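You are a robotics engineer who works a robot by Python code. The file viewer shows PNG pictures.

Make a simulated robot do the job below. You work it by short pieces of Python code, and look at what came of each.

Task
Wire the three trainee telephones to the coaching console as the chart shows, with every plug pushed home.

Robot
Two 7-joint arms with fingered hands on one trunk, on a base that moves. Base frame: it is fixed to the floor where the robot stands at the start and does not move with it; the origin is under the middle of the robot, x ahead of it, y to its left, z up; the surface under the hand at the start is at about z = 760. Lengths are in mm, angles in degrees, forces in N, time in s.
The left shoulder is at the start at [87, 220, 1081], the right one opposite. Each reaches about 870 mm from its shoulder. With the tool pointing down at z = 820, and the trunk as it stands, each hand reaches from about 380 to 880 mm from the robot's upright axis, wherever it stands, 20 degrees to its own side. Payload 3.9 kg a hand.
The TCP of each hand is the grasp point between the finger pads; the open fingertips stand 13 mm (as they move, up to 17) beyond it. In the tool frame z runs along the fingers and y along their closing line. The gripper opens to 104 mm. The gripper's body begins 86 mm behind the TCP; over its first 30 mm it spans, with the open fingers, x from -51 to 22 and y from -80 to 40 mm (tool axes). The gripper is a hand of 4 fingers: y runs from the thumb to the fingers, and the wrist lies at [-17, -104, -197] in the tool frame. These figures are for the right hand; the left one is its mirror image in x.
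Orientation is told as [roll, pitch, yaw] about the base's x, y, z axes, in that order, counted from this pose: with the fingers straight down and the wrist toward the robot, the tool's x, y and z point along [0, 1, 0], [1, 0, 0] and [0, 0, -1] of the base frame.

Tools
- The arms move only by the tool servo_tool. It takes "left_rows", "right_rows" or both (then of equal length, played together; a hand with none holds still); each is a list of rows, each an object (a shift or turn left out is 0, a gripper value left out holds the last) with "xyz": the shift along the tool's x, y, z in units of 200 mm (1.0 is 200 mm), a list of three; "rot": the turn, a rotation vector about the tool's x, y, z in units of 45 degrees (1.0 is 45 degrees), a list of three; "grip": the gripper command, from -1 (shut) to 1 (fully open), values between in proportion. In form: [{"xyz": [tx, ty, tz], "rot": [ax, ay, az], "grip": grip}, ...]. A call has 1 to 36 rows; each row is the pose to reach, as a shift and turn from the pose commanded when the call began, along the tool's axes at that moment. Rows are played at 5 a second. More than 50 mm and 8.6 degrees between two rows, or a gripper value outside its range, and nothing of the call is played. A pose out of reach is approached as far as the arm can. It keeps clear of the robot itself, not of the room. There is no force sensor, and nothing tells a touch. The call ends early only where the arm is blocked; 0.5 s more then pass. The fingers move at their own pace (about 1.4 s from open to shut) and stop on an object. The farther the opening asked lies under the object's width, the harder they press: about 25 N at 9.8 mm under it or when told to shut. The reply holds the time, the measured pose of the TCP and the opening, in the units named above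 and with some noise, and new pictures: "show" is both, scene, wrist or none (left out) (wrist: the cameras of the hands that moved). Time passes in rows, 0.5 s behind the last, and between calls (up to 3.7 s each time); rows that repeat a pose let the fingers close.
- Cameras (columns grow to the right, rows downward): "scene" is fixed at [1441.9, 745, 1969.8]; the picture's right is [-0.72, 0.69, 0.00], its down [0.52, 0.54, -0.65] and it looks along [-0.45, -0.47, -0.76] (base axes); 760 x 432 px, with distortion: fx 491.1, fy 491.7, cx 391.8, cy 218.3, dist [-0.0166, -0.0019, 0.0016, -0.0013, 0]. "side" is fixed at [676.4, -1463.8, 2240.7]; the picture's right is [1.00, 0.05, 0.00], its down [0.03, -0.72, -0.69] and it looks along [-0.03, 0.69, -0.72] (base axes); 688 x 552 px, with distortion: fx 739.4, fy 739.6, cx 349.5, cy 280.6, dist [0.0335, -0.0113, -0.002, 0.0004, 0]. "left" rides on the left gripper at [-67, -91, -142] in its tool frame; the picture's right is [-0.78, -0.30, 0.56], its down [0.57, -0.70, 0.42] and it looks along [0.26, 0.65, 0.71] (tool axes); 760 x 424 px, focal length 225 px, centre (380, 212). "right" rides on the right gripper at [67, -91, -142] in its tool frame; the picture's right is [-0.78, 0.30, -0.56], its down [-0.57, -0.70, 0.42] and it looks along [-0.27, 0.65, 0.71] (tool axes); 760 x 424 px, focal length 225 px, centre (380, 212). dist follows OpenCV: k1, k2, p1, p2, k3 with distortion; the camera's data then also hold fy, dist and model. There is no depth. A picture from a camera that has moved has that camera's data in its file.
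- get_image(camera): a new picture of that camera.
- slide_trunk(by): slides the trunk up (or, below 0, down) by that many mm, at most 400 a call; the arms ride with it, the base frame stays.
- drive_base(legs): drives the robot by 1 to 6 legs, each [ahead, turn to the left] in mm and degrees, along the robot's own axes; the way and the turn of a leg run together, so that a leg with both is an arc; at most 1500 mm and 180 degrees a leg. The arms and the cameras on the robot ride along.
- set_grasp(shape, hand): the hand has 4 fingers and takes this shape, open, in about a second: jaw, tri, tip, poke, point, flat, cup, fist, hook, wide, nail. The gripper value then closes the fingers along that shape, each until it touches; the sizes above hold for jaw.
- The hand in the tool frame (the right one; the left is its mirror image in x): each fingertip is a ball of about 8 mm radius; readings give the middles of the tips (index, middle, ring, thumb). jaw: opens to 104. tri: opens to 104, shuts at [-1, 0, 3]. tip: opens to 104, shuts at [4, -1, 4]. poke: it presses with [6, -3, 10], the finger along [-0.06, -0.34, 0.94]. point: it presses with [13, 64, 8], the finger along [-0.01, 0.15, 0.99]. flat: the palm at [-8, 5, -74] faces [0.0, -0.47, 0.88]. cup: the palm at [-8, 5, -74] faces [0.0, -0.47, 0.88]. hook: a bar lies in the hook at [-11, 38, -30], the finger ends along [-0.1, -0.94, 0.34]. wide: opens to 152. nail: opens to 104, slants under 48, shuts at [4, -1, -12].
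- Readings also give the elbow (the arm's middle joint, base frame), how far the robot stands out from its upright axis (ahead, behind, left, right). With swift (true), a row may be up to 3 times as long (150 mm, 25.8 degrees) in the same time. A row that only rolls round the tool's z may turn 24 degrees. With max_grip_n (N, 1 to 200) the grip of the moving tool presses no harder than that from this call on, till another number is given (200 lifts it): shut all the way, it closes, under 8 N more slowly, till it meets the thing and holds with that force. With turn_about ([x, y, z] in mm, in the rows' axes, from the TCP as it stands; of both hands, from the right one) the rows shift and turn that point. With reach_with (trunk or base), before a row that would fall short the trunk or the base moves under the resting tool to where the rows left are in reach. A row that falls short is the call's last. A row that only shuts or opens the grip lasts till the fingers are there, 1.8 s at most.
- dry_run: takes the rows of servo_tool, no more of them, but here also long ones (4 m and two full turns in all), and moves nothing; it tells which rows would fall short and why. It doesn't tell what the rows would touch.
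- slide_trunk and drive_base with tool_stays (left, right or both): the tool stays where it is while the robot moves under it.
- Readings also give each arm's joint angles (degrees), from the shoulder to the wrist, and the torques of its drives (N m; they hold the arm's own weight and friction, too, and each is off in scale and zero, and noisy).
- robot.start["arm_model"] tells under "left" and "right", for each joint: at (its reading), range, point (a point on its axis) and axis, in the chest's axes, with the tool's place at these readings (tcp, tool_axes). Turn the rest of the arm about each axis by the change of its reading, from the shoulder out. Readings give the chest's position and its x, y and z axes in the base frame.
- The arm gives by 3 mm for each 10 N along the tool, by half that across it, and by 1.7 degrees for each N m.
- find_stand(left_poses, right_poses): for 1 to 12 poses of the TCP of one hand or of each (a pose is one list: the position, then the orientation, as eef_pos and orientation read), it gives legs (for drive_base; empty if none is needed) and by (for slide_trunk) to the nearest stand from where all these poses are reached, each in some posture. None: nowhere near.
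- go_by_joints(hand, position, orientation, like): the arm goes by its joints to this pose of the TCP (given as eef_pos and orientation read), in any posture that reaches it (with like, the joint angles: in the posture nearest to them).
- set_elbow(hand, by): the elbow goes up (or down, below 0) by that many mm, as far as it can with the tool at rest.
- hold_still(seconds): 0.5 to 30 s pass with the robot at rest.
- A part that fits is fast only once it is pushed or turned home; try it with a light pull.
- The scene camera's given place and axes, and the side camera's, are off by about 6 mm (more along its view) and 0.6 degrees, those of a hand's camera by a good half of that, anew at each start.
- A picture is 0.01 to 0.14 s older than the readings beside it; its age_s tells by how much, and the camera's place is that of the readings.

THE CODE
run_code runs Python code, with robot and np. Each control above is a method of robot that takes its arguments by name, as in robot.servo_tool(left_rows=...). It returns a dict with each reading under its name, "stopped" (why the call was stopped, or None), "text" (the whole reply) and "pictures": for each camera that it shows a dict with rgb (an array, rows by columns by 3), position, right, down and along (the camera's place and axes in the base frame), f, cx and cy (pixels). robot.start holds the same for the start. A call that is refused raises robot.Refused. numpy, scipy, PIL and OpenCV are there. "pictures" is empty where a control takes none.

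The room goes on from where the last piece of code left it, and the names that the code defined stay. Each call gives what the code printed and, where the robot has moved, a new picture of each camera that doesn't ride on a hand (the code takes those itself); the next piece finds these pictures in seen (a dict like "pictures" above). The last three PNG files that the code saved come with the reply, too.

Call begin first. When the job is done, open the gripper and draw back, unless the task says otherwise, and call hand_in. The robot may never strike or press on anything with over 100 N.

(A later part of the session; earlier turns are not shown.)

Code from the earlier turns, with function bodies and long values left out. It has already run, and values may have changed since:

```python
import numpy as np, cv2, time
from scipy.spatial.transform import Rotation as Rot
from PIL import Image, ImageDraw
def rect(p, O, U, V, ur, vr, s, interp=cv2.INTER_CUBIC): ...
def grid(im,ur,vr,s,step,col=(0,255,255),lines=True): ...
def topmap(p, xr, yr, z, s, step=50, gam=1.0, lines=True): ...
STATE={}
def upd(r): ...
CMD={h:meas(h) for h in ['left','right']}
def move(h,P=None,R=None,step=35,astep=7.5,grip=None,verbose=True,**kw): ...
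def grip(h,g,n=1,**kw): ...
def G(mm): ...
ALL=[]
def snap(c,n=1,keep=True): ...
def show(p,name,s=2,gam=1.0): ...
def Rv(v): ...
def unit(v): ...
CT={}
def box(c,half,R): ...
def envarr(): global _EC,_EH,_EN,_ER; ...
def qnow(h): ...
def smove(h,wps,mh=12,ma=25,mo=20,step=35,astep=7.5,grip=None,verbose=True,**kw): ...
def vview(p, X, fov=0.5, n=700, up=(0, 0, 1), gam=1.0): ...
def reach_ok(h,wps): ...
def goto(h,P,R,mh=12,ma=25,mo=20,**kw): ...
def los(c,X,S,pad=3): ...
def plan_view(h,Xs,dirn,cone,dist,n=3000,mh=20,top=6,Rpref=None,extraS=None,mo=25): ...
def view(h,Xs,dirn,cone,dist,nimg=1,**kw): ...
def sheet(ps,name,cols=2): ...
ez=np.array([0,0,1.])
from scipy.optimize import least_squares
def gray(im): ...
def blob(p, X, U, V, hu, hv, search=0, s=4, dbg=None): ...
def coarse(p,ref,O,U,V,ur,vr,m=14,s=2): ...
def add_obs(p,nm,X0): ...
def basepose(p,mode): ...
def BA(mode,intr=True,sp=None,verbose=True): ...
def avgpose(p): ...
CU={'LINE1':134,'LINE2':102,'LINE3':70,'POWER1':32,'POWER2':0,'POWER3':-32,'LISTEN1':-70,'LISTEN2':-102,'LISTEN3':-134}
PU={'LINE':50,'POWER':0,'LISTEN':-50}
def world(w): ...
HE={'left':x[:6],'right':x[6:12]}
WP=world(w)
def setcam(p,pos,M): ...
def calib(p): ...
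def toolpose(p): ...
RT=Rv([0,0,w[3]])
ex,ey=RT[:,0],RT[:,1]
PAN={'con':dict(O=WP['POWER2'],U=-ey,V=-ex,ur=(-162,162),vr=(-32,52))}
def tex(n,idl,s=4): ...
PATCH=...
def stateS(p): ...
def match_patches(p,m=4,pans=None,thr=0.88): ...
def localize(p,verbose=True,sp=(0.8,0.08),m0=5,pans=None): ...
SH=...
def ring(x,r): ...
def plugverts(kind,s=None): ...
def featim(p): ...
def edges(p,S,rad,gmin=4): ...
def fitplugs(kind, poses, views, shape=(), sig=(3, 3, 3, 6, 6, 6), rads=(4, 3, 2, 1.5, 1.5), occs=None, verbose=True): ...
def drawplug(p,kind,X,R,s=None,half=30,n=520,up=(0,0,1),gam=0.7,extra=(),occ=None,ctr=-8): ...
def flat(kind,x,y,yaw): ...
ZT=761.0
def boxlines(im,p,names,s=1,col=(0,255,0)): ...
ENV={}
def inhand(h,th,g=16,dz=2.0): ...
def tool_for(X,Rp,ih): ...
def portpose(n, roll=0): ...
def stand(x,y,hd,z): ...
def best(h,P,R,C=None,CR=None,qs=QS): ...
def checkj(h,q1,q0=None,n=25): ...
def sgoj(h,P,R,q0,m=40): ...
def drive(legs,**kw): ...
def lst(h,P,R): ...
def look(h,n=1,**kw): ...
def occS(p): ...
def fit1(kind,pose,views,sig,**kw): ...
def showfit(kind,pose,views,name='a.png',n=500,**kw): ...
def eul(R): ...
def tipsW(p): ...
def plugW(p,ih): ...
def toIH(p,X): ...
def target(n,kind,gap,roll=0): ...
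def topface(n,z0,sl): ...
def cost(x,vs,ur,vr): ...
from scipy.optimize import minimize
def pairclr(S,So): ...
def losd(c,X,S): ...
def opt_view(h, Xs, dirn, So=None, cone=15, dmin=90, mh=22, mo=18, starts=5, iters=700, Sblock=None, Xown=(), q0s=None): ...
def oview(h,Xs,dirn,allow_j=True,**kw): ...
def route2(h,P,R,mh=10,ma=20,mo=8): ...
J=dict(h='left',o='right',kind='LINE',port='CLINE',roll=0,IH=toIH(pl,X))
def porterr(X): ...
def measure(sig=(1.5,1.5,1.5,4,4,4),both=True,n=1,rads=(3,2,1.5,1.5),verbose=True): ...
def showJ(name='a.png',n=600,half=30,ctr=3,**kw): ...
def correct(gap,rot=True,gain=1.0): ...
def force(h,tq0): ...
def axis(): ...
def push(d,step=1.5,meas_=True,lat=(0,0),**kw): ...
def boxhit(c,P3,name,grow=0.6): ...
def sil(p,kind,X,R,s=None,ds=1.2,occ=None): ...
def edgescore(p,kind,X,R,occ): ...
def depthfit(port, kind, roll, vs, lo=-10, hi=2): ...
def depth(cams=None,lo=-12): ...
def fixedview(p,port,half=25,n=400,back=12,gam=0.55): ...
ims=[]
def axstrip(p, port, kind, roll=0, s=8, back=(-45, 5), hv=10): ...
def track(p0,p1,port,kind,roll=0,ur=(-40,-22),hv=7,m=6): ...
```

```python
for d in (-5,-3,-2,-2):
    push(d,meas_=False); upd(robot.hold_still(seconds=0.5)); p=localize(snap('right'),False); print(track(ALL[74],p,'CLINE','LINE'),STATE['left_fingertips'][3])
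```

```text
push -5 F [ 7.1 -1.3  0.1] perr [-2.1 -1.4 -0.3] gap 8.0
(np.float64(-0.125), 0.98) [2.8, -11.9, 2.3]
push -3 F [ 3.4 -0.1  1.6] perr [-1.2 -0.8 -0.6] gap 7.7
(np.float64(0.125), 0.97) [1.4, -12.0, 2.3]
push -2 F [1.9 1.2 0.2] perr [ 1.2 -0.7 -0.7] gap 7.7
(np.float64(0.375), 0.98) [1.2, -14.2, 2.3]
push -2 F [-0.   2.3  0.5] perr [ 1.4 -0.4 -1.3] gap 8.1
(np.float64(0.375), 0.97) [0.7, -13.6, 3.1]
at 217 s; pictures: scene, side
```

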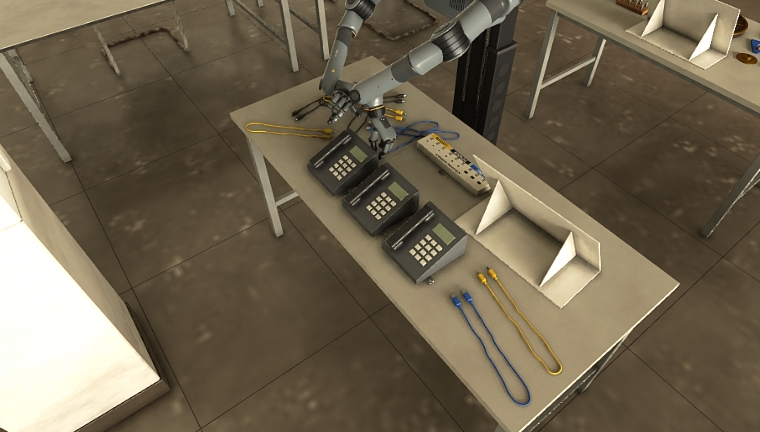

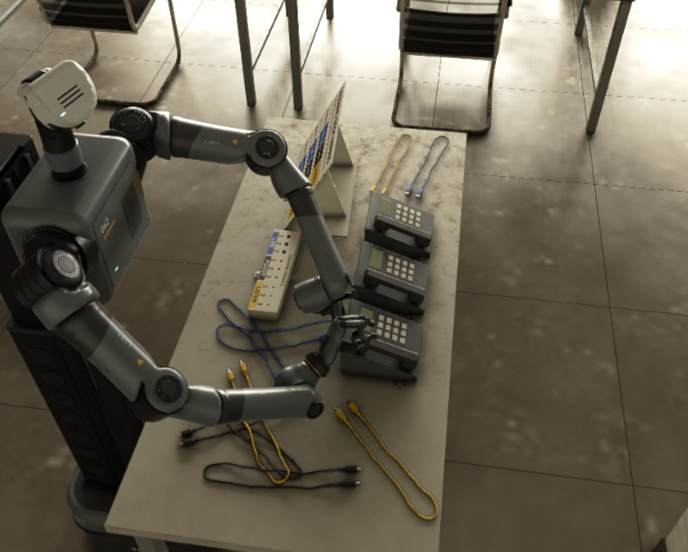

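```python
for d in (-2,-2,-1.5):
    push(d,meas_=False,lat=(-0.3,0)); upd(robot.hold_still(seconds=0.5)); p=localize(snap('right'),False); print(track(ALL[74],p,'CLINE','LINE'),STATE['left_fingertips'][3])
push(5,meas_=False)
grip('left',G(28),2); print(STATE['left_fingertips'])
move('left',CMD['left'][0]-ex*12+ez*30,step=8)
depth(lo=-6); showJ(ctr=-15)
```

```text
push -2 F [-4.8  0.5  1.4] perr [ 3.4  0.2 -1.4] gap 7.6
(np.float64(0.5), 0.95) [0.0, -13.6, 3.1]
push -2 F [-7.9  1.2  3.3] perr [ 4.9  0.4 -1.6] gap 7.6
(np.float64(0.75), 0.94) [0.0, -13.6, 3.1]
push -1.5 F [-10.2   1.    3.3] perr [ 4.5  0.3 -0.5] gap 7.6
(np.float64(0.75), 0.92) [0.0, -13.6, 3.1]
push 5 F [-2.5  0.9  0. ] perr [ 1.7  1.  -1. ] gap 7.6
[[-9.2, 21.1, 4.5], [11.2, -2.9, -46.2], [30.0, -7.6, -53.7], [-0.4, -22.7, 2.2]]
left at [583.8, -215.9, 834.8] [-17.8, 6.5, 100.0] err [ 0.2   0.14 -0.2 ] [-0.17 -0.17 -0.12] q [81.2, 34.0, -108.5, 75.9, -106.4, 80.4, -1.4] gap 28.4
   body front at 1.96 ang [ 3.25 -0.73 -0.07] [ -9.2  21.1   4.5  -0.4 -22.7   2.2]
at 225 s; pictures: scene, side, a.png
```

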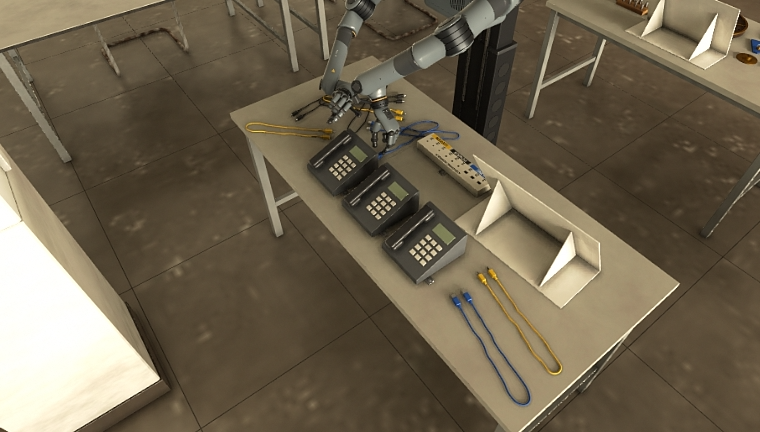

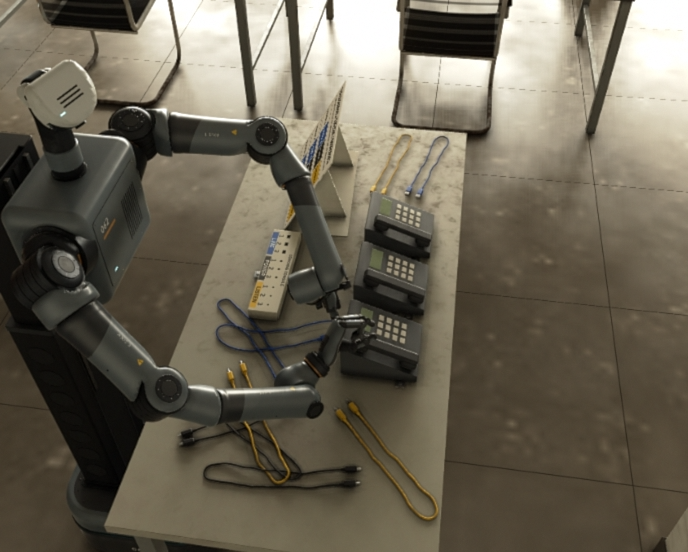

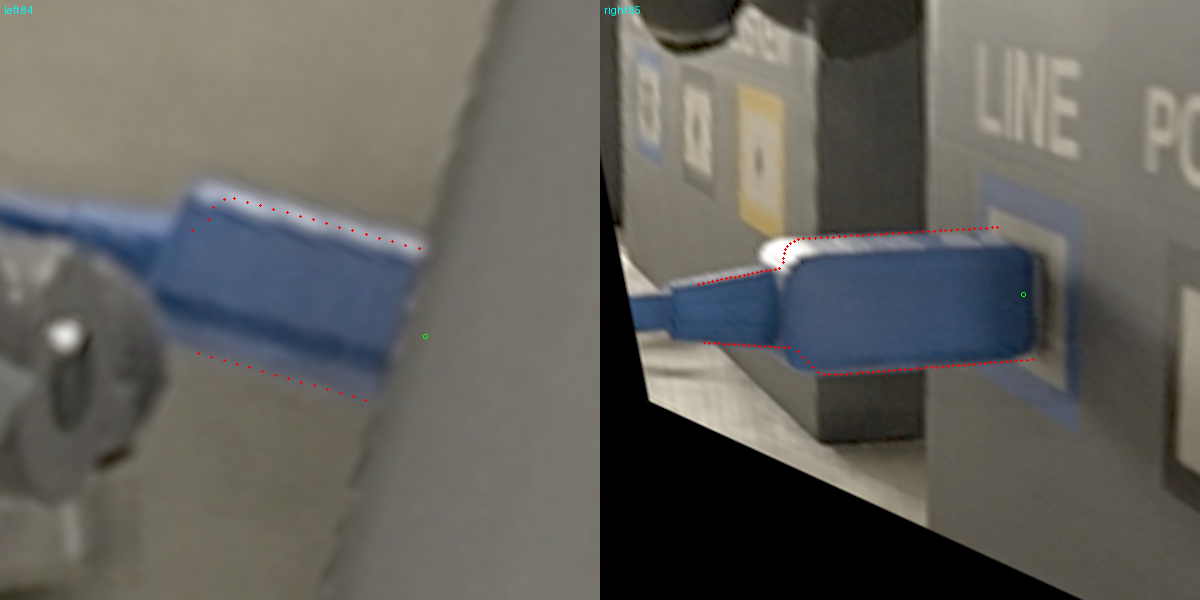

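```python
DONE=['CLINE']
def addplug(port,kind,roll=0):
    Xp,Rp=portpose(port,roll); s=SH[kind]
    ENV['p'+port]=box(Xp-Rp[:,0]*s['L']/2,[s['L']/2,s['W']/2,s['H']/2],Rp); ENV['b'+port]=box(Xp-Rp[:,0]*(s['L']+15),[15,3,3],Rp); envarr()
addplug('CLINE','LINE')
P,R=CMD['right']; smove('right',(P+[-30,-130,90],R),mo=8)
P,R=CMD['left']; smove('left',(P+[-40,30,120],R))
TOPV=[]
for dirn in ([-0.6,0.35,1],[-0.7,-0.3,1],[-0.5,0,0.8]):
    p=view('left',[WP['BPOWER']+ey*55,WP['BPOWER']+ex*130+ey*60+ez*15,WP['BPOWER']-ey*50],dirn,10,(190,250),Rpref=CMD['left'][1],mh=35,n=6000)
    if p is not None: TOPV.append(localize(p))
sheet(TOPV,'a.png')
```

```text
right at [647.1, -482.7, 1017.5] [-74.3, -52.1, 95.6] err [-1.06  0.32 -1.07] [0.19 0.06 0.1 ] q [39.6, 57.9, -65.2, 81.4, -128.7, -48.0, 159.3] gap 12.7
   clr (44.3, 9, 'hsC') (104.9, 9, 'table') now arm (181.6, 9, 'table')
left at [543.9, -186.0, 953.8] [-17.7, 6.4, 100.0] err [ 0.3   0.04 -1.2 ] [-0.09 -0.06 -0.14] q [93.2, 52.0, -106.4, 101.0, -101.9, 88.7, 1.2] gap 28.4
   clr (25.8, 0, 'phC') (167.9, 9, 'hsC') now arm (273.4, 9, 'hsC')
view 86 left [552.27  30.19 822.37] [-18.86  24.43  90.65] cam [ 569.9   11.9 1003.5] [76.2, 81.3, -119.0, 95.7, -114.1, 38.9, -25.6]
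loc 86 left {'con': 12, 'A': 5, 'B': 23} out 1 med 0.17 d [ 1.54  0.83 -0.4   0.05  0.48 -0.02]
view 87 left [ 555.76 -114.83  813.37] [-25.68  27.96  86.97] cam [ 555.2 -120.9  994.8] [73.9, 65.6, -111.1, 101.3, -129.0, 48.6, 1.7]
loc 87 left {'con': 12, 'B': 24, 'C': 2} out 1 med 0.16 d [ 1.13 -0.17 -0.08 -0.06  0.56 -0.05]
view 88 left [551.61 -29.67 834.55] [-22.03  24.35  88.4 ] cam [ 561.2  -48.1 1016. ] [76.1, 77.6, -114.4, 102.1, -122.3, 45.6, -13.6]
loc 88 left {'con': 8, 'B': 28} out 0 med 0.14 d [ 1.19  0.72 -0.28 -0.02  0.43 -0.06]
at 234 s; pictures: scene, side, a.png
```

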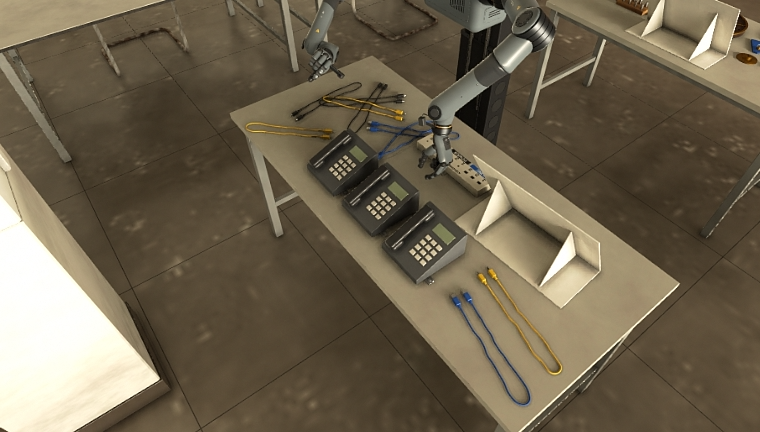

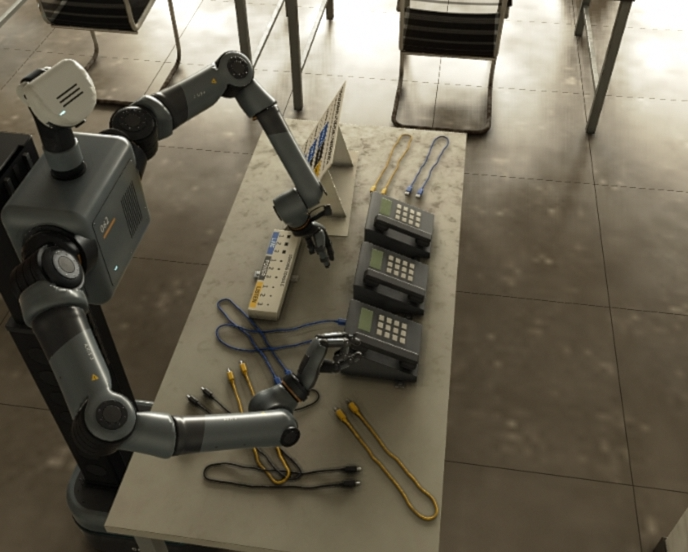

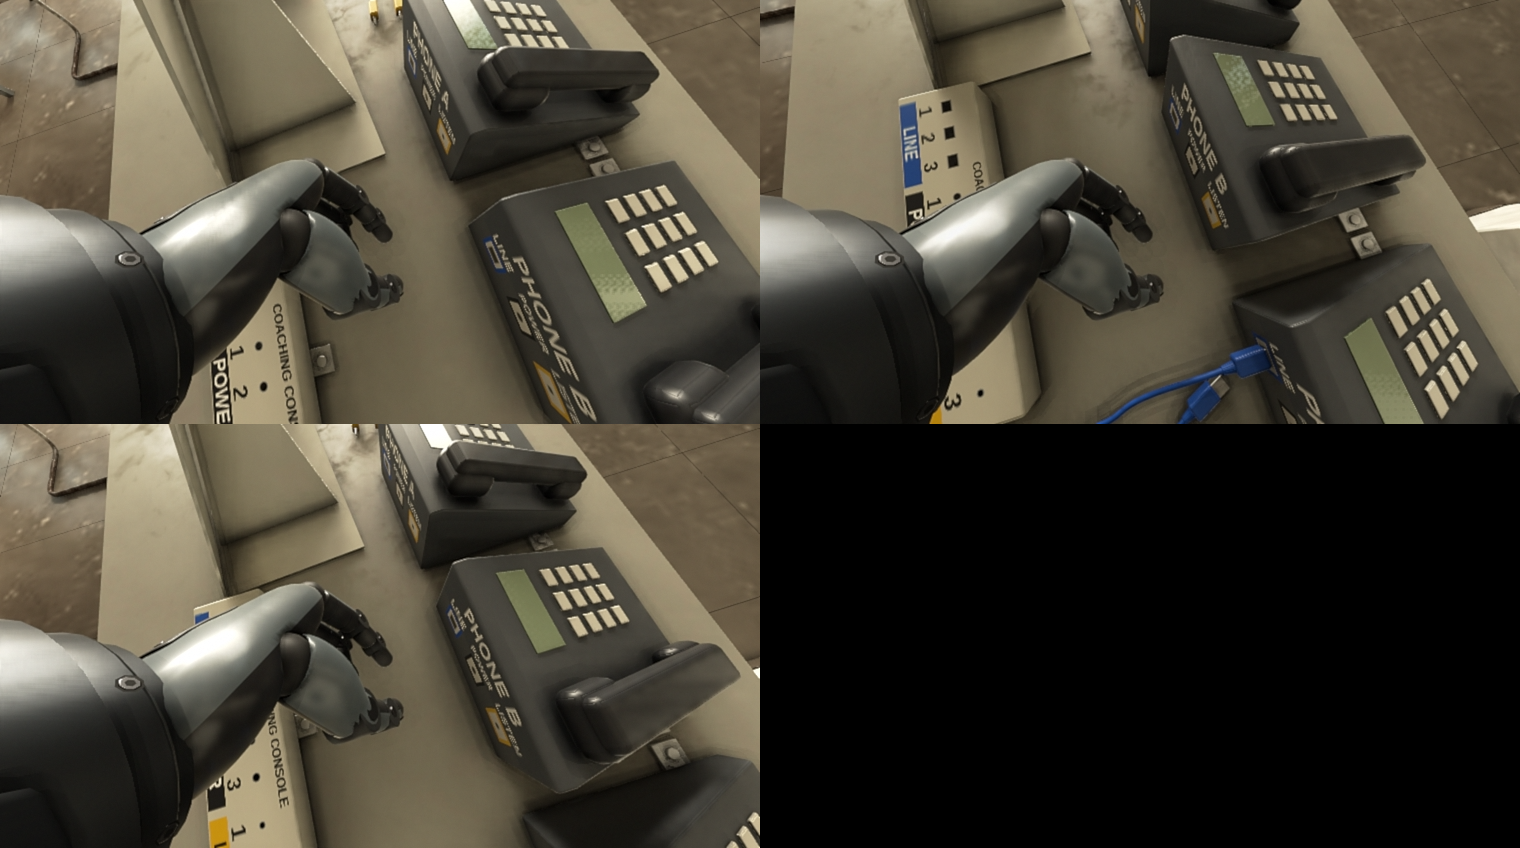

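```python
def gBA(ids,free_f=True,pans=None,verbose=True):
    pans=pans or list(PAN); D=[]
    for k,i in enumerate(ids):
        p=ALL[i]
        for X,uv,n,sc in match_patches(p,2.5):
            pn=PAN[n]; D.append((k,pans.index(n),(X-pn['O'])@pn['U'],(X-pn['O'])@pn['V'],uv[0],uv[1]))
    D=np.array(D); vi=D[:,0].astype(int); pi=D[:,1].astype(int); npn=len(pans)
    Bs=[]
    for i in ids:
        p=ALL[i]; Bs.append(avgpose(p))
    Bp=np.array([b[0] for b in Bs]);BM=np.array([b[1] for b in Bs]); hi=np.array([0 if ALL[i]['cam']=='left' else 1 for i in ids])
    O=np.array([PAN[n]['O'] for n in pans]);U=np.array([PAN[n]['U'] for n in pans]);V=np.array([PAN[n]['V'] for n in pans]); he0=np.r_[HE['left'],HE['right']]
    n0=18+npn*7
    def res(x,raw=False):
        c=(he0+x[:12]).reshape(2,6)[hi]; k=x[12:18].reshape(2,3)[hi][vi]; w=x[18:n0].reshape(-1,7); e=x[n0:].reshape(-1,6)
        Rw=Rot.from_rotvec(np.radians(w[:,3:6])).as_matrix()
        X=O[pi]+w[pi,:3]+np.einsum('nij,nj->ni',Rw[pi],(U[pi]*D[:,2:3]+V[pi]*D[:,3:4])*(1+w[pi,6:7]/1000))
        M=Rot.from_rotvec(np.radians(c[:,3:6]+e[:,3:])).as_matrix()@BM; pos=Bp+np.einsum('nij,ni->nj',BM,c[:,:3])+e[:,:3]
        Q=np.einsum('nij,nj->ni',M[vi],X-pos[vi]); r=(224.7+k[:,:1])*Q[:,:2]/Q[:,2:]+[379.5,211.5]+k[:,1:]-D[:,4:6]
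        if raw: return r
        r=r.ravel(); r=np.sign(r)*np.sqrt(4*np.log1p((r/0.25)**2))
        return np.r_[r,x[:12]/np.tile([5,5,5,.6,.6,.6],2),x[12:18]/(1.0 if free_f else 1e-3),(w/[5,5,5,.3,.3,.3,5]).ravel(),(e/[.5,.5,.5,.06,.06,.06]).ravel()]
    r=least_squares(res,np.zeros(n0+6*len(ids)),max_nfev=15); x=r.x; E=res(x,True)
    print('n',len(D),'cost',round(r.cost),'med',np.median(np.linalg.norm(E,axis=1)).round(3),'per view',np.sqrt((x[n0:].reshape(-1,6)**2).mean(0)))
    print('he',(he0+x[:12]).reshape(2,6),'\nintr',x[12:18]); 
    for n,w in zip(pans,x[18:n0].reshape(-1,7)): print(n,w)
    return x,n0
ids=[1,2,3]+list(range(7,18))+[19,20]+list(range(22,32))+[34,40,86,87,88]
x1,n0=gBA(ids,False); x2,n0=gBA(ids,True)
```

```text
n 1558 cost 845 med 0.073 per view [0.27 0.33 0.35 0.02 0.04 0.02]
he [[-0.3  -2.26  2.88 -0.16 -0.12  0.1 ]
 [ 0.66  3.66 -5.28 -0.12 -0.07 -0.22]] 
intr [ 0. -0. -0. -0. -0.  0.]
con [ 0.67 -0.46 -1.11  0.   -0.13 -0.01  0.94]
A [ 0.7  -0.5   0.27 -0.04 -0.16  0.05  1.11]
B [ 0.66 -0.54  0.26 -0.04 -0.13  0.01  0.67]
C [ 0.59 -0.35  0.27 -0.03 -0.19 -0.03  0.22]
n 1558 cost 844 med 0.073 per view [0.28 0.33 0.35 0.02 0.04 0.02]
he [[-0.35 -2.28  2.78 -0.17 -0.11  0.1 ]
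 [ 0.67  3.67 -5.22 -0.11 -0.06 -0.22]] 
intr [ 0.06 -0.08 -0.03 -0.05 -0.06  0.06]
con [ 0.68 -0.47 -1.09 -0.   -0.13 -0.01  0.96]
A [ 0.69 -0.52  0.28 -0.04 -0.16  0.05  1.09]
B [ 0.66 -0.54  0.28 -0.04 -0.13  0.01  0.63]
C [ 0.59 -0.34  0.3  -0.03 -0.18 -0.03  0.22]
at 234 s; pictures: none, as the robot has not moved
```

```python
x=x1
for h,o in (('left',0),('right',6)): HE[h]=HE[h]+x[o:o+6]
CTT={h:(CT[h][0]+CT[h][1].T@HE[h][:3],Rv(HE[h][3:])@CT[h][1]) for h in HE}; print(CTT['left'][0],CTT['right'][0])
for n,w in zip(list(PAN),x[18:n0].reshape(-1,7)):
    pn=PAN[n]; Rw=Rv(w[3:6]); pn['O']=pn['O']+w[:3]; pn['U']=Rw@pn['U']*(1+w[6]/1000); pn['V']=Rw@pn['V']*(1+w[6]/1000)
for n,u in CU.items(): WP[n]=PAN['con']['O']-PAN['con']['U']*u
for n in 'ABC':
    for m,u in PU.items(): WP[n+m]=PAN[n]['O']-PAN[n]['U']*u
ENV['console']=box(WP['POWER2']-ex*10.5-ez*16,[41,159,16],RT)
for n in 'ABC':
    o=np.r_[WP[n+'POWER'][:2],ZT]; ENV['ph'+n]=box(o+RT@[90,0,45],[90,83,45],RT)
addplug('CLINE','LINE')
for i in ids+[36,39,41,84,85]: localize(ALL[i],i>=86 or i in(30,34))
vs=[(86,'B'),(87,'B'),(88,'B'),(28,'C'),(27,'C'),(3,'B'),(3,'C')]
def cost2(x,vs,ur,vr):
    I=[gray(rect(ALL[i],*topface(n,*x),ur,vr,2)) for i,n in vs]; I=[cv2.GaussianBlur(np.sqrt(a),(0,0),2) for a in I]; I=[(a-a.mean())/a.std() for a in I]; return float(np.var(I,0).mean())
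r=minimize(cost2,[55,18],args=(vs,(-75,10),(-73,-27)),method='Nelder-Mead'); print('display',r.x,r.fun); TF=r.x
r2=minimize(cost2,[55,15],args=([vs[k] for k in (0,1,2,4,5,6)],(-72,5),(-158,-77)),method='Nelder-Mead'); print('keys',r2.x,r2.fun); TK=r2.x
sheet([np.array(grid(rect(ALL[i],*topface(n,*T),(-85,20),(-170,-20),3),(-85,20),(-170,-20),3,20,lines=False)) for T in (TF,TK) for i,n in vs[:5]],'b.png',5)
```

```text
[ -66.89  -88.76 -142.47] [  67.45  -96.53 -146.22]
loc 30 left {'con': 19, 'C': 17} out 1 med 0.12 d [ 0.37 -0.73 -0.23  0.01 -0.02  0.  ]
loc 34 left {'con': 18, 'C': 15} out 0 med 0.09 d [ 0.05  0.31 -0.07  0.05 -0.05 -0.04]
loc 86 left {'con': 12, 'A': 5, 'B': 24} out 0 med 0.10 d [ 0.17  0.57 -0.1   0.04 -0.02  0.03]
loc 87 left {'con': 12, 'B': 24, 'C': 2} out 1 med 0.11 d [-0.1  -0.24 -0.05 -0.03  0.09  0.01]
loc 88 left {'con': 8, 'B': 28} out 0 med 0.07 d [ 0.08  0.36 -0.16 -0.04  0.02 -0.03]
display [56.29 19.05] 0.04710592329502106
keys [58.08 20.81] 0.03737026825547218
at 234 s; pictures: b.png
```

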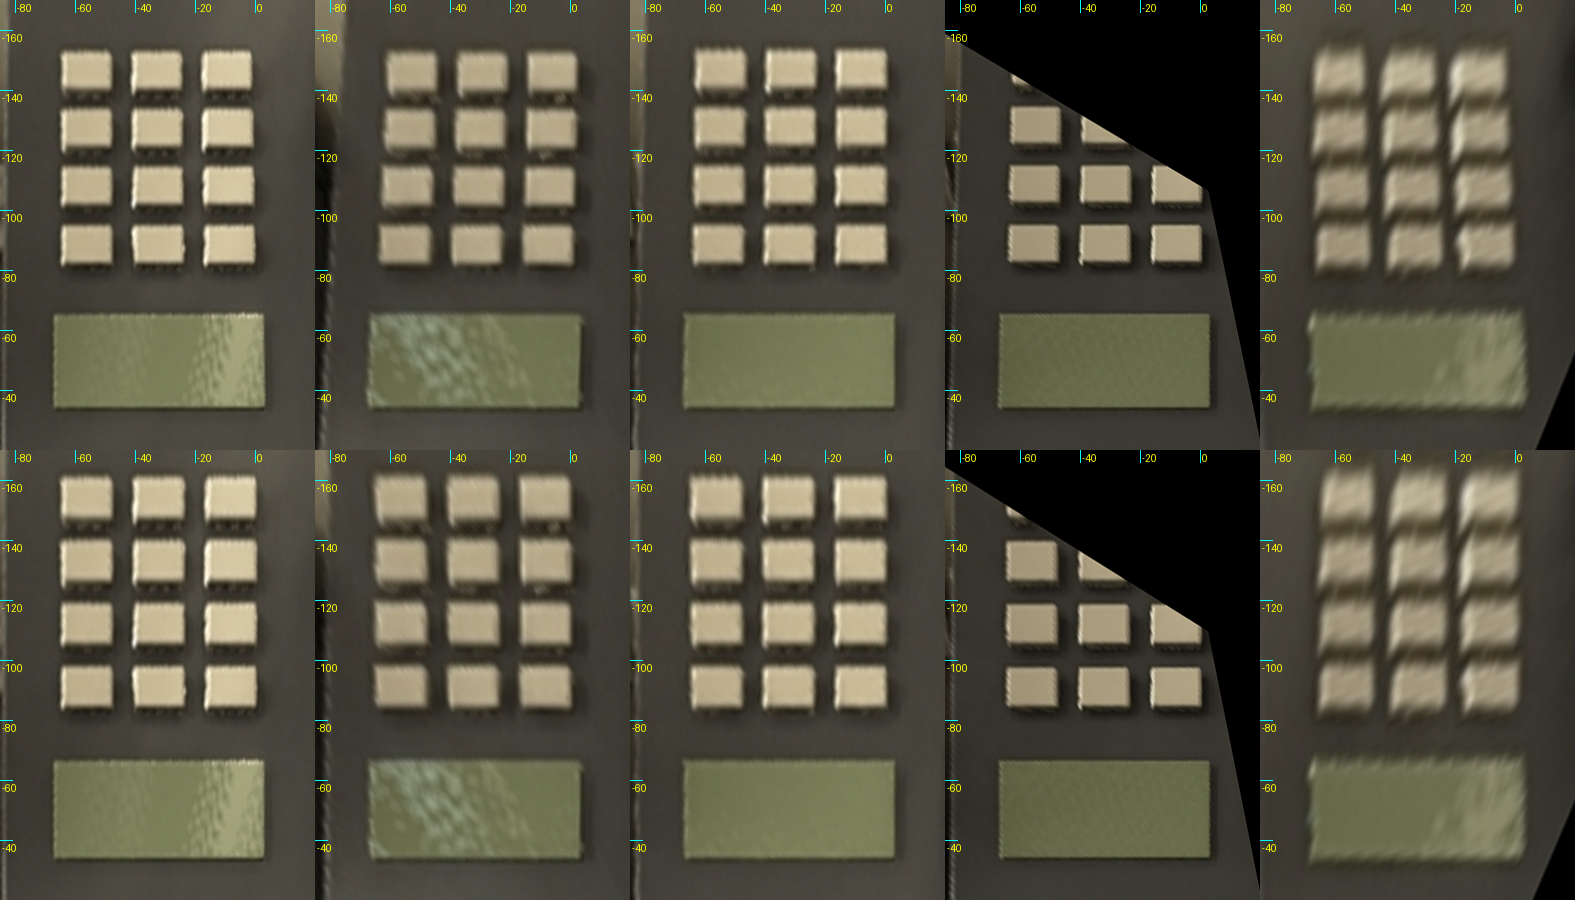

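```python
for tag,T,ur,vr,src in (('t',TF,(-84,20),(-80,-20),[88]),('k',TK,(-80,16),(-176,-74),[86,88])):
    for n in 'BAC':
        O,U,V=topface(n,*T); PAN[tag+n]=dict(O=O,U=U,V=V,ur=ur,vr=vr)
        if n=='B': tex(tag+n,src)
        else: PAN[tag+n].update(tex=PAN[tag+'B']['tex'],s=4)
        PATCH[tag+n]=[(u,v,7,7) for u in (-67.5,3) for v in (-65.5,-34.5)] if tag=='t' else [(u,v,11,9.5) for u in (-56,-32,-8) for v in (-91,-112,-133,-154)]
for i in (39,40,41,42,49,50,51,52,53,54,84,85,28,27): localize(ALL[i])
Xs=fit1('LINE',target('CLINE','LINE',3),[ALL[41],ALL[42]],(2,2,2,3,3,3)); print(porterr(Xs))
for a,g in ((51,-1),(53,-3)):
    Xs=fit1('LINE',target('CLINE','LINE',g),[ALL[a],ALL[a+1]],(2,2,2,3,3,3)); print(porterr(Xs))
Xs=fit1('LINE',portpose('CLINE'),[ALL[84],ALL[85]],(2,2,2,3,3,3)); print(porterr(Xs))
showfit('LINE',Xs,[ALL[84],ALL[85]],ctr=-12,gam=0.55)
```

```text
loc 39 left {'con': 12, 'tB': 1, 'tC': 4, 'kC': 12} out 2 med 0.13 d [-0.52 -0.06 -0.05  0.03  0.04 -0.01]
loc 40 right {'C': 15} out 7 med 0.28 d [-0.07 -0.   -0.28  0.04 -0.02 -0.02]
loc 41 left {'con': 16, 'tB': 1, 'tC': 2, 'kB': 3, 'kC': 12} out 4 med 0.15 d [ 0.95  0.12  0.25  0.09  0.06 -0.01]
loc 42 right {'C': 10} out 8 med 0.28 d [ 0.61 -0.29  0.33  0.04 -0.02 -0.05]
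loc 49 left {'con': 11, 'tB': 1, 'tC': 2, 'kB': 4, 'kC': 12} out 3 med 0.11 d [ 0.84 -0.67  0.53  0.09  0.07 -0.04]
loc 50 right {'C': 8} out 9 med 0.52 d [ 0.6  -0.36  0.32  0.04 -0.01 -0.07]
loc 51 left {'con': 10, 'tB': 1, 'tC': 2, 'kB': 4, 'kC': 12} out 3 med 0.16 d [0.71 0.31 0.49 0.11 0.1  0.01]
loc 52 right {'C': 9} out 8 med 0.44 d [ 0.61 -0.31  0.41  0.04  0.01 -0.05]
loc 53 left {'con': 10, 'tB': 1, 'tC': 2, 'kB': 4, 'kC': 12} out 3 med 0.12 d [ 1.12 -0.24  0.56  0.08  0.12 -0.02]
loc 54 right {'C': 9} out 8 med 0.42 d [ 0.6  -0.4   0.44  0.03  0.02 -0.05]
loc 84 left {'con': 4, 'tB': 1, 'tC': 2, 'kB': 8, 'kC': 12} out 3 med 0.14 d [ 0.6  -0.19 -0.15  0.12  0.07 -0.07]
loc 85 right {'B': 2, 'C': 14} out 5 med 0.14 d [ 0.05  0.46 -0.34  0.03 -0.05 -0.03]
loc 28 left {'con': 16, 'C': 4, 'tB': 2, 'tC': 3, 'kB': 8, 'kC': 4} out 1 med 0.16 d [-0.04  0.8   0.55  0.12  0.01 -0.11]
loc 27 left {'con': 42, 'A': 6, 'B': 3, 'C': 13, 'tC': 1} out 2 med 0.06 d [ 0.56  0.24  0.55 -0.01  0.04 -0.02]
fit LINE [(41, 37, 74), (42, 70, 121)] dx [-0.21  0.57 -0.46 -0.09 -3.29 -1.53] sd [0.11 0.11 0.1  0.43 0.38 0.48] {}
(array([-3.26, -0.09,  0.97]), array([-0.09, -3.29, -1.53]))
fit LINE [(51, 35, 51), (52, 46, 101)] dx [-0.49 -0.81  0.37 -0.94  0.51  0.46] sd [0.08 0.11 0.06 0.57 0.17 0.45] {}
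(array([ 0.5 , -0.62,  0.14]), array([-0.94,  0.51,  0.46]))
fit LINE [(53, 28, 43), (54, 60, 91)] dx [-0.75  0.05  0.65 -1.12  1.53  1.52] sd [0.07 0.11 0.04 0.45 0.16 0.49] {}
(array([ 2.23,  0.7 , -0.03]), array([-1.12,  1.53,  1.52]))
fit LINE [(84, 22, 40), (85, 112, 165)] dx [-0.46 -0.37  0.35  2.47  0.04  7.24] sd [0.09 0.14 0.04 0.37 0.28 0.93] {}
(array([12.34,  2.78,  0.4 ]), array([2.47, 0.04, 7.24]))
at 234 s; pictures: a.png
```

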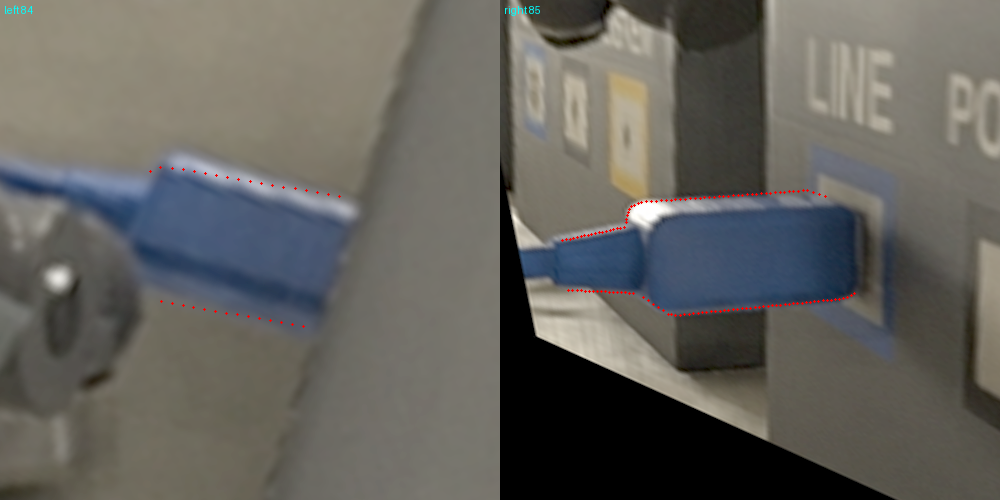

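```python
def edges(p,S,rad,gmin=4):
    pt=np.array([a[4] for a in S]); n=np.array([a[5] for a in S]); tg=np.c_[-n[:,1],n[:,0]]; t=np.arange(-rad-0.75,rad+3.01,0.25); F=featim(p); prof=0
    for o in (-0.7,0,0.7):
        uv=(pt[:,None]+t[None,:,None]*n[:,None]+o*tg[:,None]).astype(np.float32); prof=prof+cv2.remap(F,uv[...,0],uv[...,1],cv2.INTER_CUBIC)/3
    dp=prof[:,4:]-prof[:,:-4]; g=np.linalg.norm(dp,axis=2); t=t[2:-2]
    pk=np.zeros_like(g,bool); pk[:,1:-1]=(g[:,1:-1]>=g[:,:-2])&(g[:,1:-1]>g[:,2:])
    sc=np.where(pk&(t<=rad+0.25),np.minimum(g,40)*np.exp(-0.5*(t/(rad*0.7))**2),0); j=sc.argmax(1); r=np.arange(len(S))
    # the inner edge of a highlight (brighter outward, then darker again): go on to its outer edge
    dt=t[None]-t[j][:,None]; c2=pk&(dt>0.6)&(dt<2.8)&(dp[...,0]<-7)&(g>0.35*g[r,j][:,None])&(dp[r,j,0]>6)[:,None]
    j=np.where(c2.any(1),np.where(c2,g,0).argmax(1),j); j=np.clip(j,1,g.shape[1]-2)
    dl=0.5*(g[r,j-1]-g[r,j+1])/np.minimum(g[r,j-1]-2*g[r,j]+g[r,j+1],-1e-6)
    wt=np.where(sc.max(1)>0,np.clip((g[r,j]-gmin)/15,0,1),0)
    return pt+n*(t[j]+0.25*np.clip(dl,-1,1))[:,None],n,wt
Xs=fit1('LINE',portpose('CLINE'),[ALL[84],ALL[85]],(2,2,2,3,3,3)); print(porterr(Xs))
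for a,g in ((39,5),(41,3),(43,3),(49,1.5),(51,-1),(53,-3)):
    Xs=fit1('LINE',target('CLINE','LINE',g),[localize(ALL[a],False),localize(ALL[a+1],False)],(2,2,2,3,3,3),verbose=False); print(porterr(Xs),eul(toIH(ALL[a],Xs)[1]),toIH(ALL[a],Xs)[0])
ih=inhand('left',35,17,2.8); P,R=tool_for(*flat('LINE',555,-240,30),ih)
goto('left',P+[-50,10,70],R)
pl=look('left'); show(pl,'a.png',1.5)
topmap(pl,(200,640),(-480,-60),ZT+5,2.2,50,gam=0.7).save('b.png')
```

```text
fit LINE [(84, 38, 42), (85, 129, 171)] dx [-0.67  0.05  0.32  0.74 -0.05  0.1 ] sd [0.1  0.1  0.03 0.35 0.21 0.85] {}
(array([12.33,  0.1 ,  0.34]), array([ 0.74, -0.05,  0.1 ]))
(array([-5.62, -0.17,  0.56]), array([ 1.58, -1.05, -1.64])) [-178.12  -20.4  -164.5 ] [-18.19  -6.2   12.39]
(array([-3.18, -0.13,  0.97]), array([-0.15, -3.25, -1.63])) [-178.81  -17.57 -162.85] [-17.75  -5.99  12.48]
(array([-3.02, -0.16,  0.67]), array([ 0.96, -2.59, -1.37])) [-177.64  -18.26 -163.12] [-17.79  -6.03  12.42]
(array([-1.45, -0.74, -0.6 ]), array([0.08, 2.51, 0.81])) [-177.75  -20.02 -164.02] [-18.18  -6.1   12.69]
(array([ 0.52, -0.59,  0.1 ]), array([-0.66,  0.52,  0.49])) [-179.37  -19.22 -163.6 ] [-17.61  -6.02  12.15]
(array([2.33, 0.22, 0.04]), array([-0.69,  1.32, -0.28])) [-179.71  -20.04 -162.68] [-16.76  -5.53  12.03]
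left at [484.4, -240.4, 839.1] [-34.1, 8.1, 134.7] err [-1.59  1.2  -0.56] [-0.11  0.05  0.25] q [72.5, 24.3, -100.0, 76.0, -106.0, 99.9, 46.1] gap 28.4
   clr (46.5, 21, 'console') (169.8, 9, 'hsC') now arm (170.1, 9, 'hsC')
loc 89 left {'con': 33, 'B': 7, 'C': 14, 'tB': 3, 'tC': 2} out 5 med 0.10 d [ 0.64 -0.43  0.02  0.07  0.   -0.04]
at 237 s; pictures: scene, side, a.png, b.png
```

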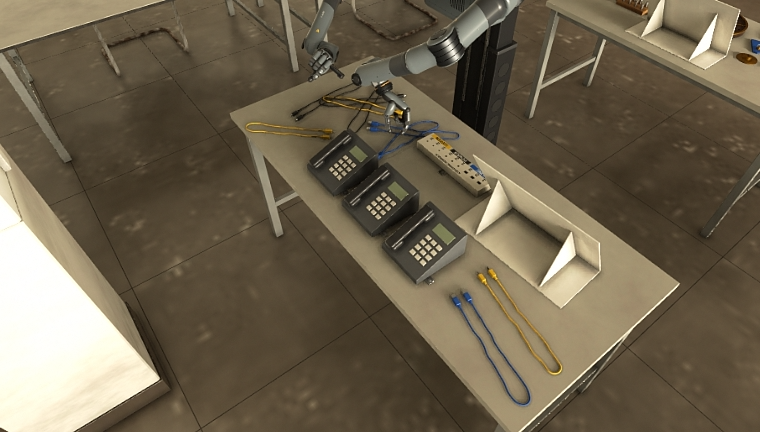

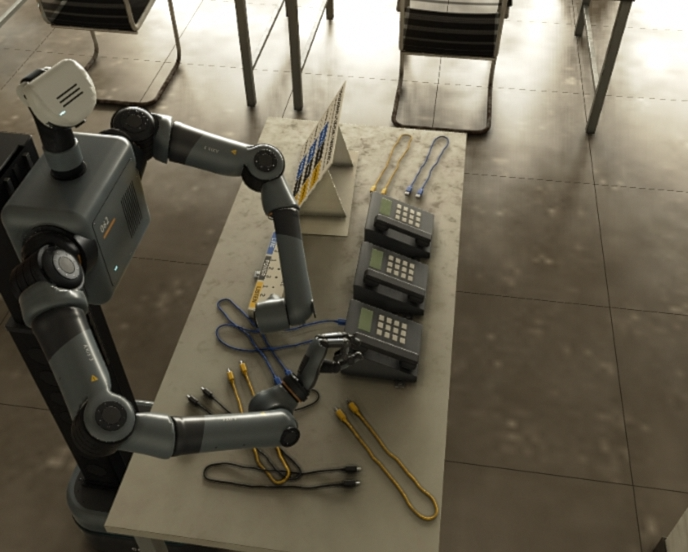

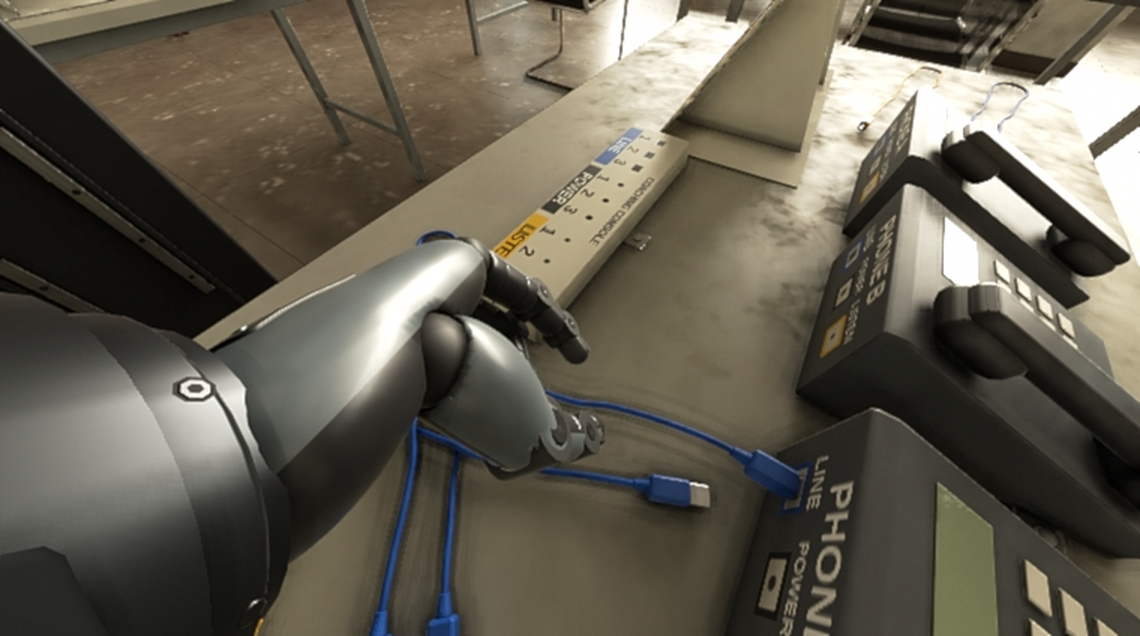

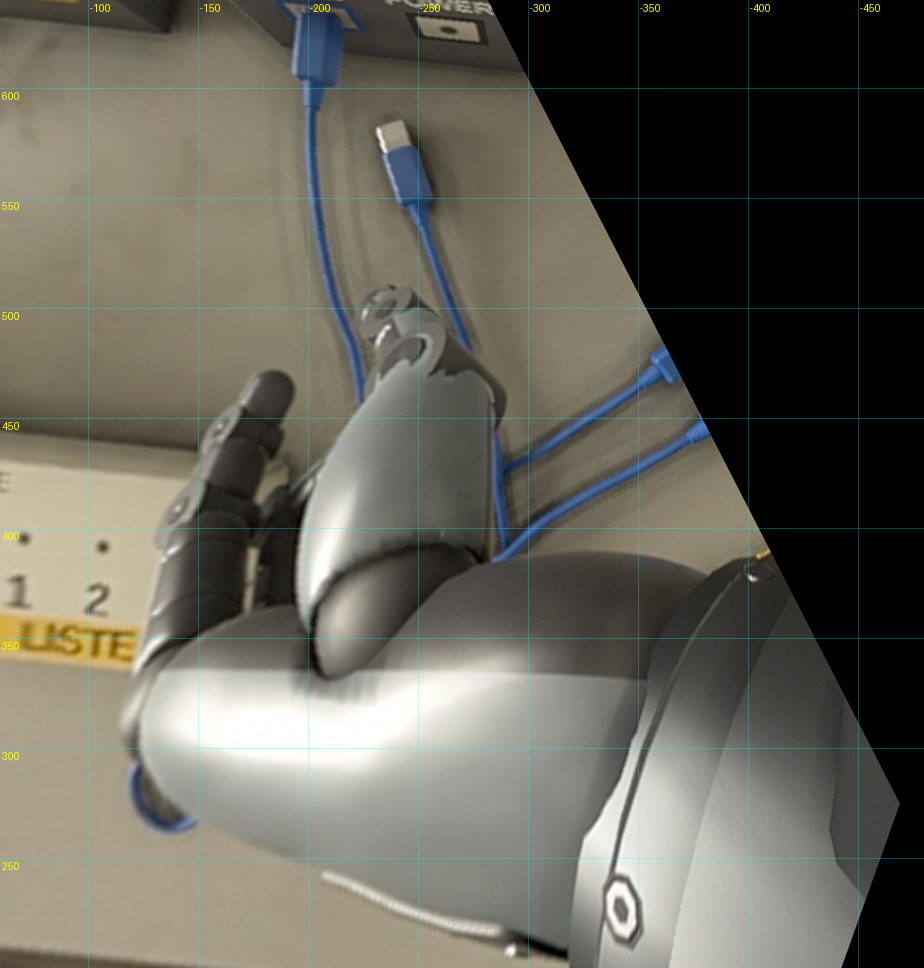

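```python
PL2=fit1('LINE',flat('LINE',571,-240,17),[pl],(3,3,0.3,1,1,8)); print(PL2[0],eul(PL2[1]))
p=view('left',[[420,-270,765],[330,-250,765],[290,-180,765]],[0.1,0,1],15,(170,210),Rpref=CMD['left'][1],mh=35,n=6000)
localize(p); topmap(p,(220,520),(-440,-100),ZT+4,3,50,gam=0.6,lines=False).save('a.png')
```

```text
fit LINE [(89, 77, 98)] dx [-0.46 -1.78 -0.01 -0.57  0.37  1.77] sd [0.21 0.09 0.3  0.87 0.95 0.37] {}
[ 570.97 -241.48  766.56] [-0.57  0.38 18.77]
view 90 left [ 267.19 -256.97  807.85] [ -6.59  -0.49 136.68] cam [ 367.4 -285.7  957.8] [59.3, 29.5, -99.1, 99.0, -96.9, 91.9, 51.1]
loc 90 left {'con': 29} out 2 med 0.09 d [-0.47 -0.24 -0.43  0.03 -0.05  0.07]
at 239 s; pictures: scene, side, a.png
```

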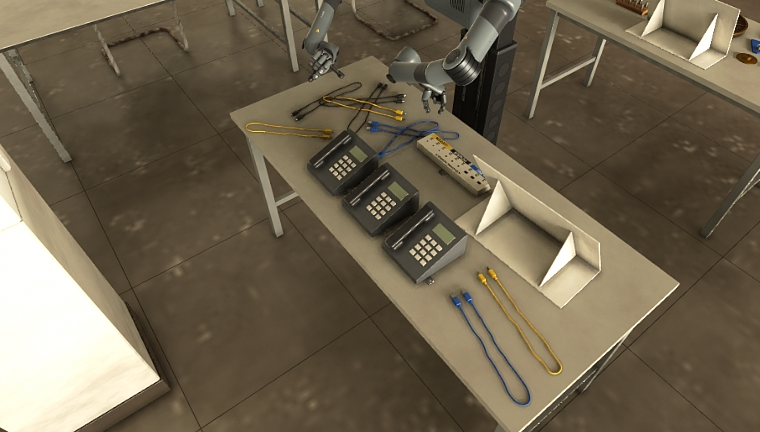

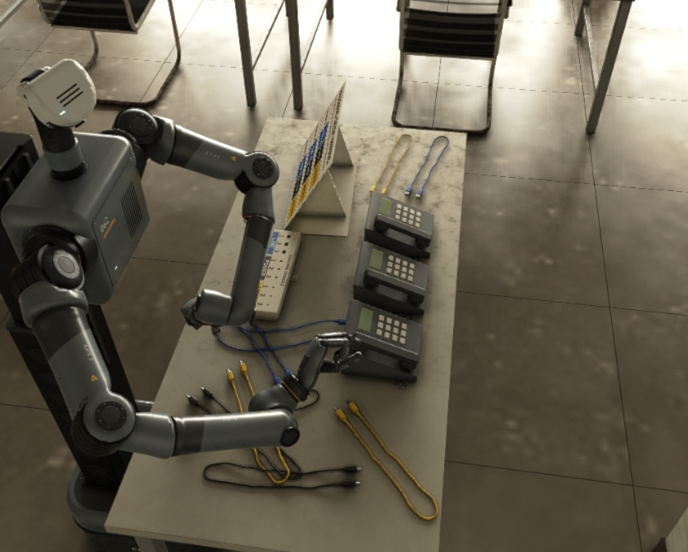

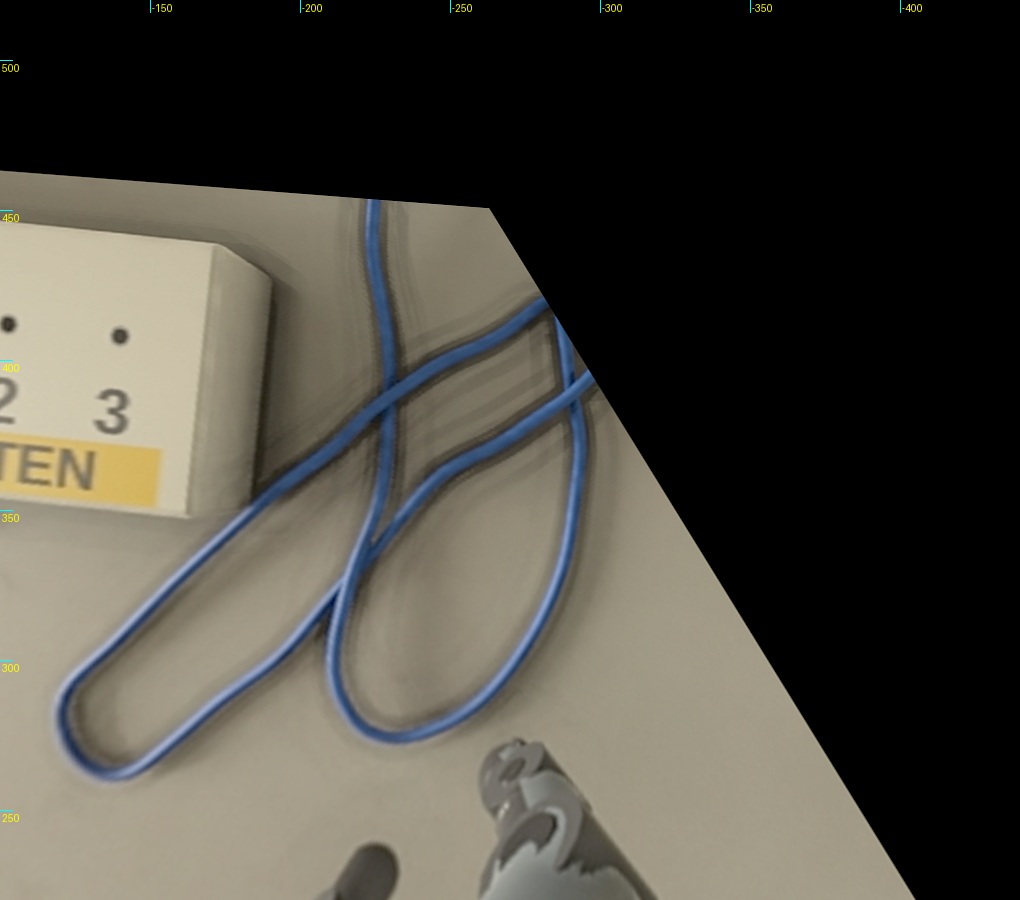

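```python
def hover(h,kind,pose,th,g=16,up=45,back=25,op=26,**kw):
    ih=inhand(h,th,g,2.8); P,R=tool_for(*pose,ih); J.clear(); J.update(h=h,o='left' if h=='right' else 'right',kind=kind,th=th,g=g,pose=pose)
    goto(h,P+ez*up-pose[1][:,0]*back,R,grip=G(op),verbose=False,**kw); return relook()
def relook(sig=(4,4,0.3,1,1,8),rads=(5,4,3,2,1.5,1.5),extra=()):
    p=look(J['h']); X=fit1(J['kind'],J['pose'],[p]+list(extra),sig,rads=rads); J['pose']=X; J['vs']=[p]+list(extra); print('plug',X[0],eul(X[1]),'q',qnow(J['h']))
    showfit(J['kind'],X,J['vs'],'a.png',n=500,half=45,gam=0.6,up=X[1][:,0]*0.3+ez); return X
PLb=flat('LINE',459.6,-402.5,-51.3)
P,R=CMD['right']; smove('right',([560,-680,1080],R))
hover('left','LINE',PLb,35)
```

```text
right at [557.9, -680.0, 1079.8] [-74.6, -52.1, 95.7] err [-2.1  0.  -0.2] [ 0.2  -0.12 -0.03] q [52.8, 89.0, -91.9, 86.6, -120.4, -72.6, 172.8] gap 12.7
   clr (141.9, 37, 'table') (188.9, 9, 'table') now arm (250.8, 9, 'table')
loc 91 left {'con': 23, 'B': 10, 'C': 27} out 1 med 0.11 d [-0.01 -0.85  0.53  0.05  0.06  0.02]
fit LINE [(91, 52, 76)] dx [ 0.65  1.77  0.07 -0.72  0.26 -6.3 ] sd [0.21 0.16 0.3  0.97 0.97 0.61] {}
plug [ 460.31 -402.67  766.67] [ -0.73   0.22 -57.6 ] q [  84.    13.3 -117.2  101.5 -140.3   81.6   20.2]
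at 244 s; pictures: scene, side, a.png
```

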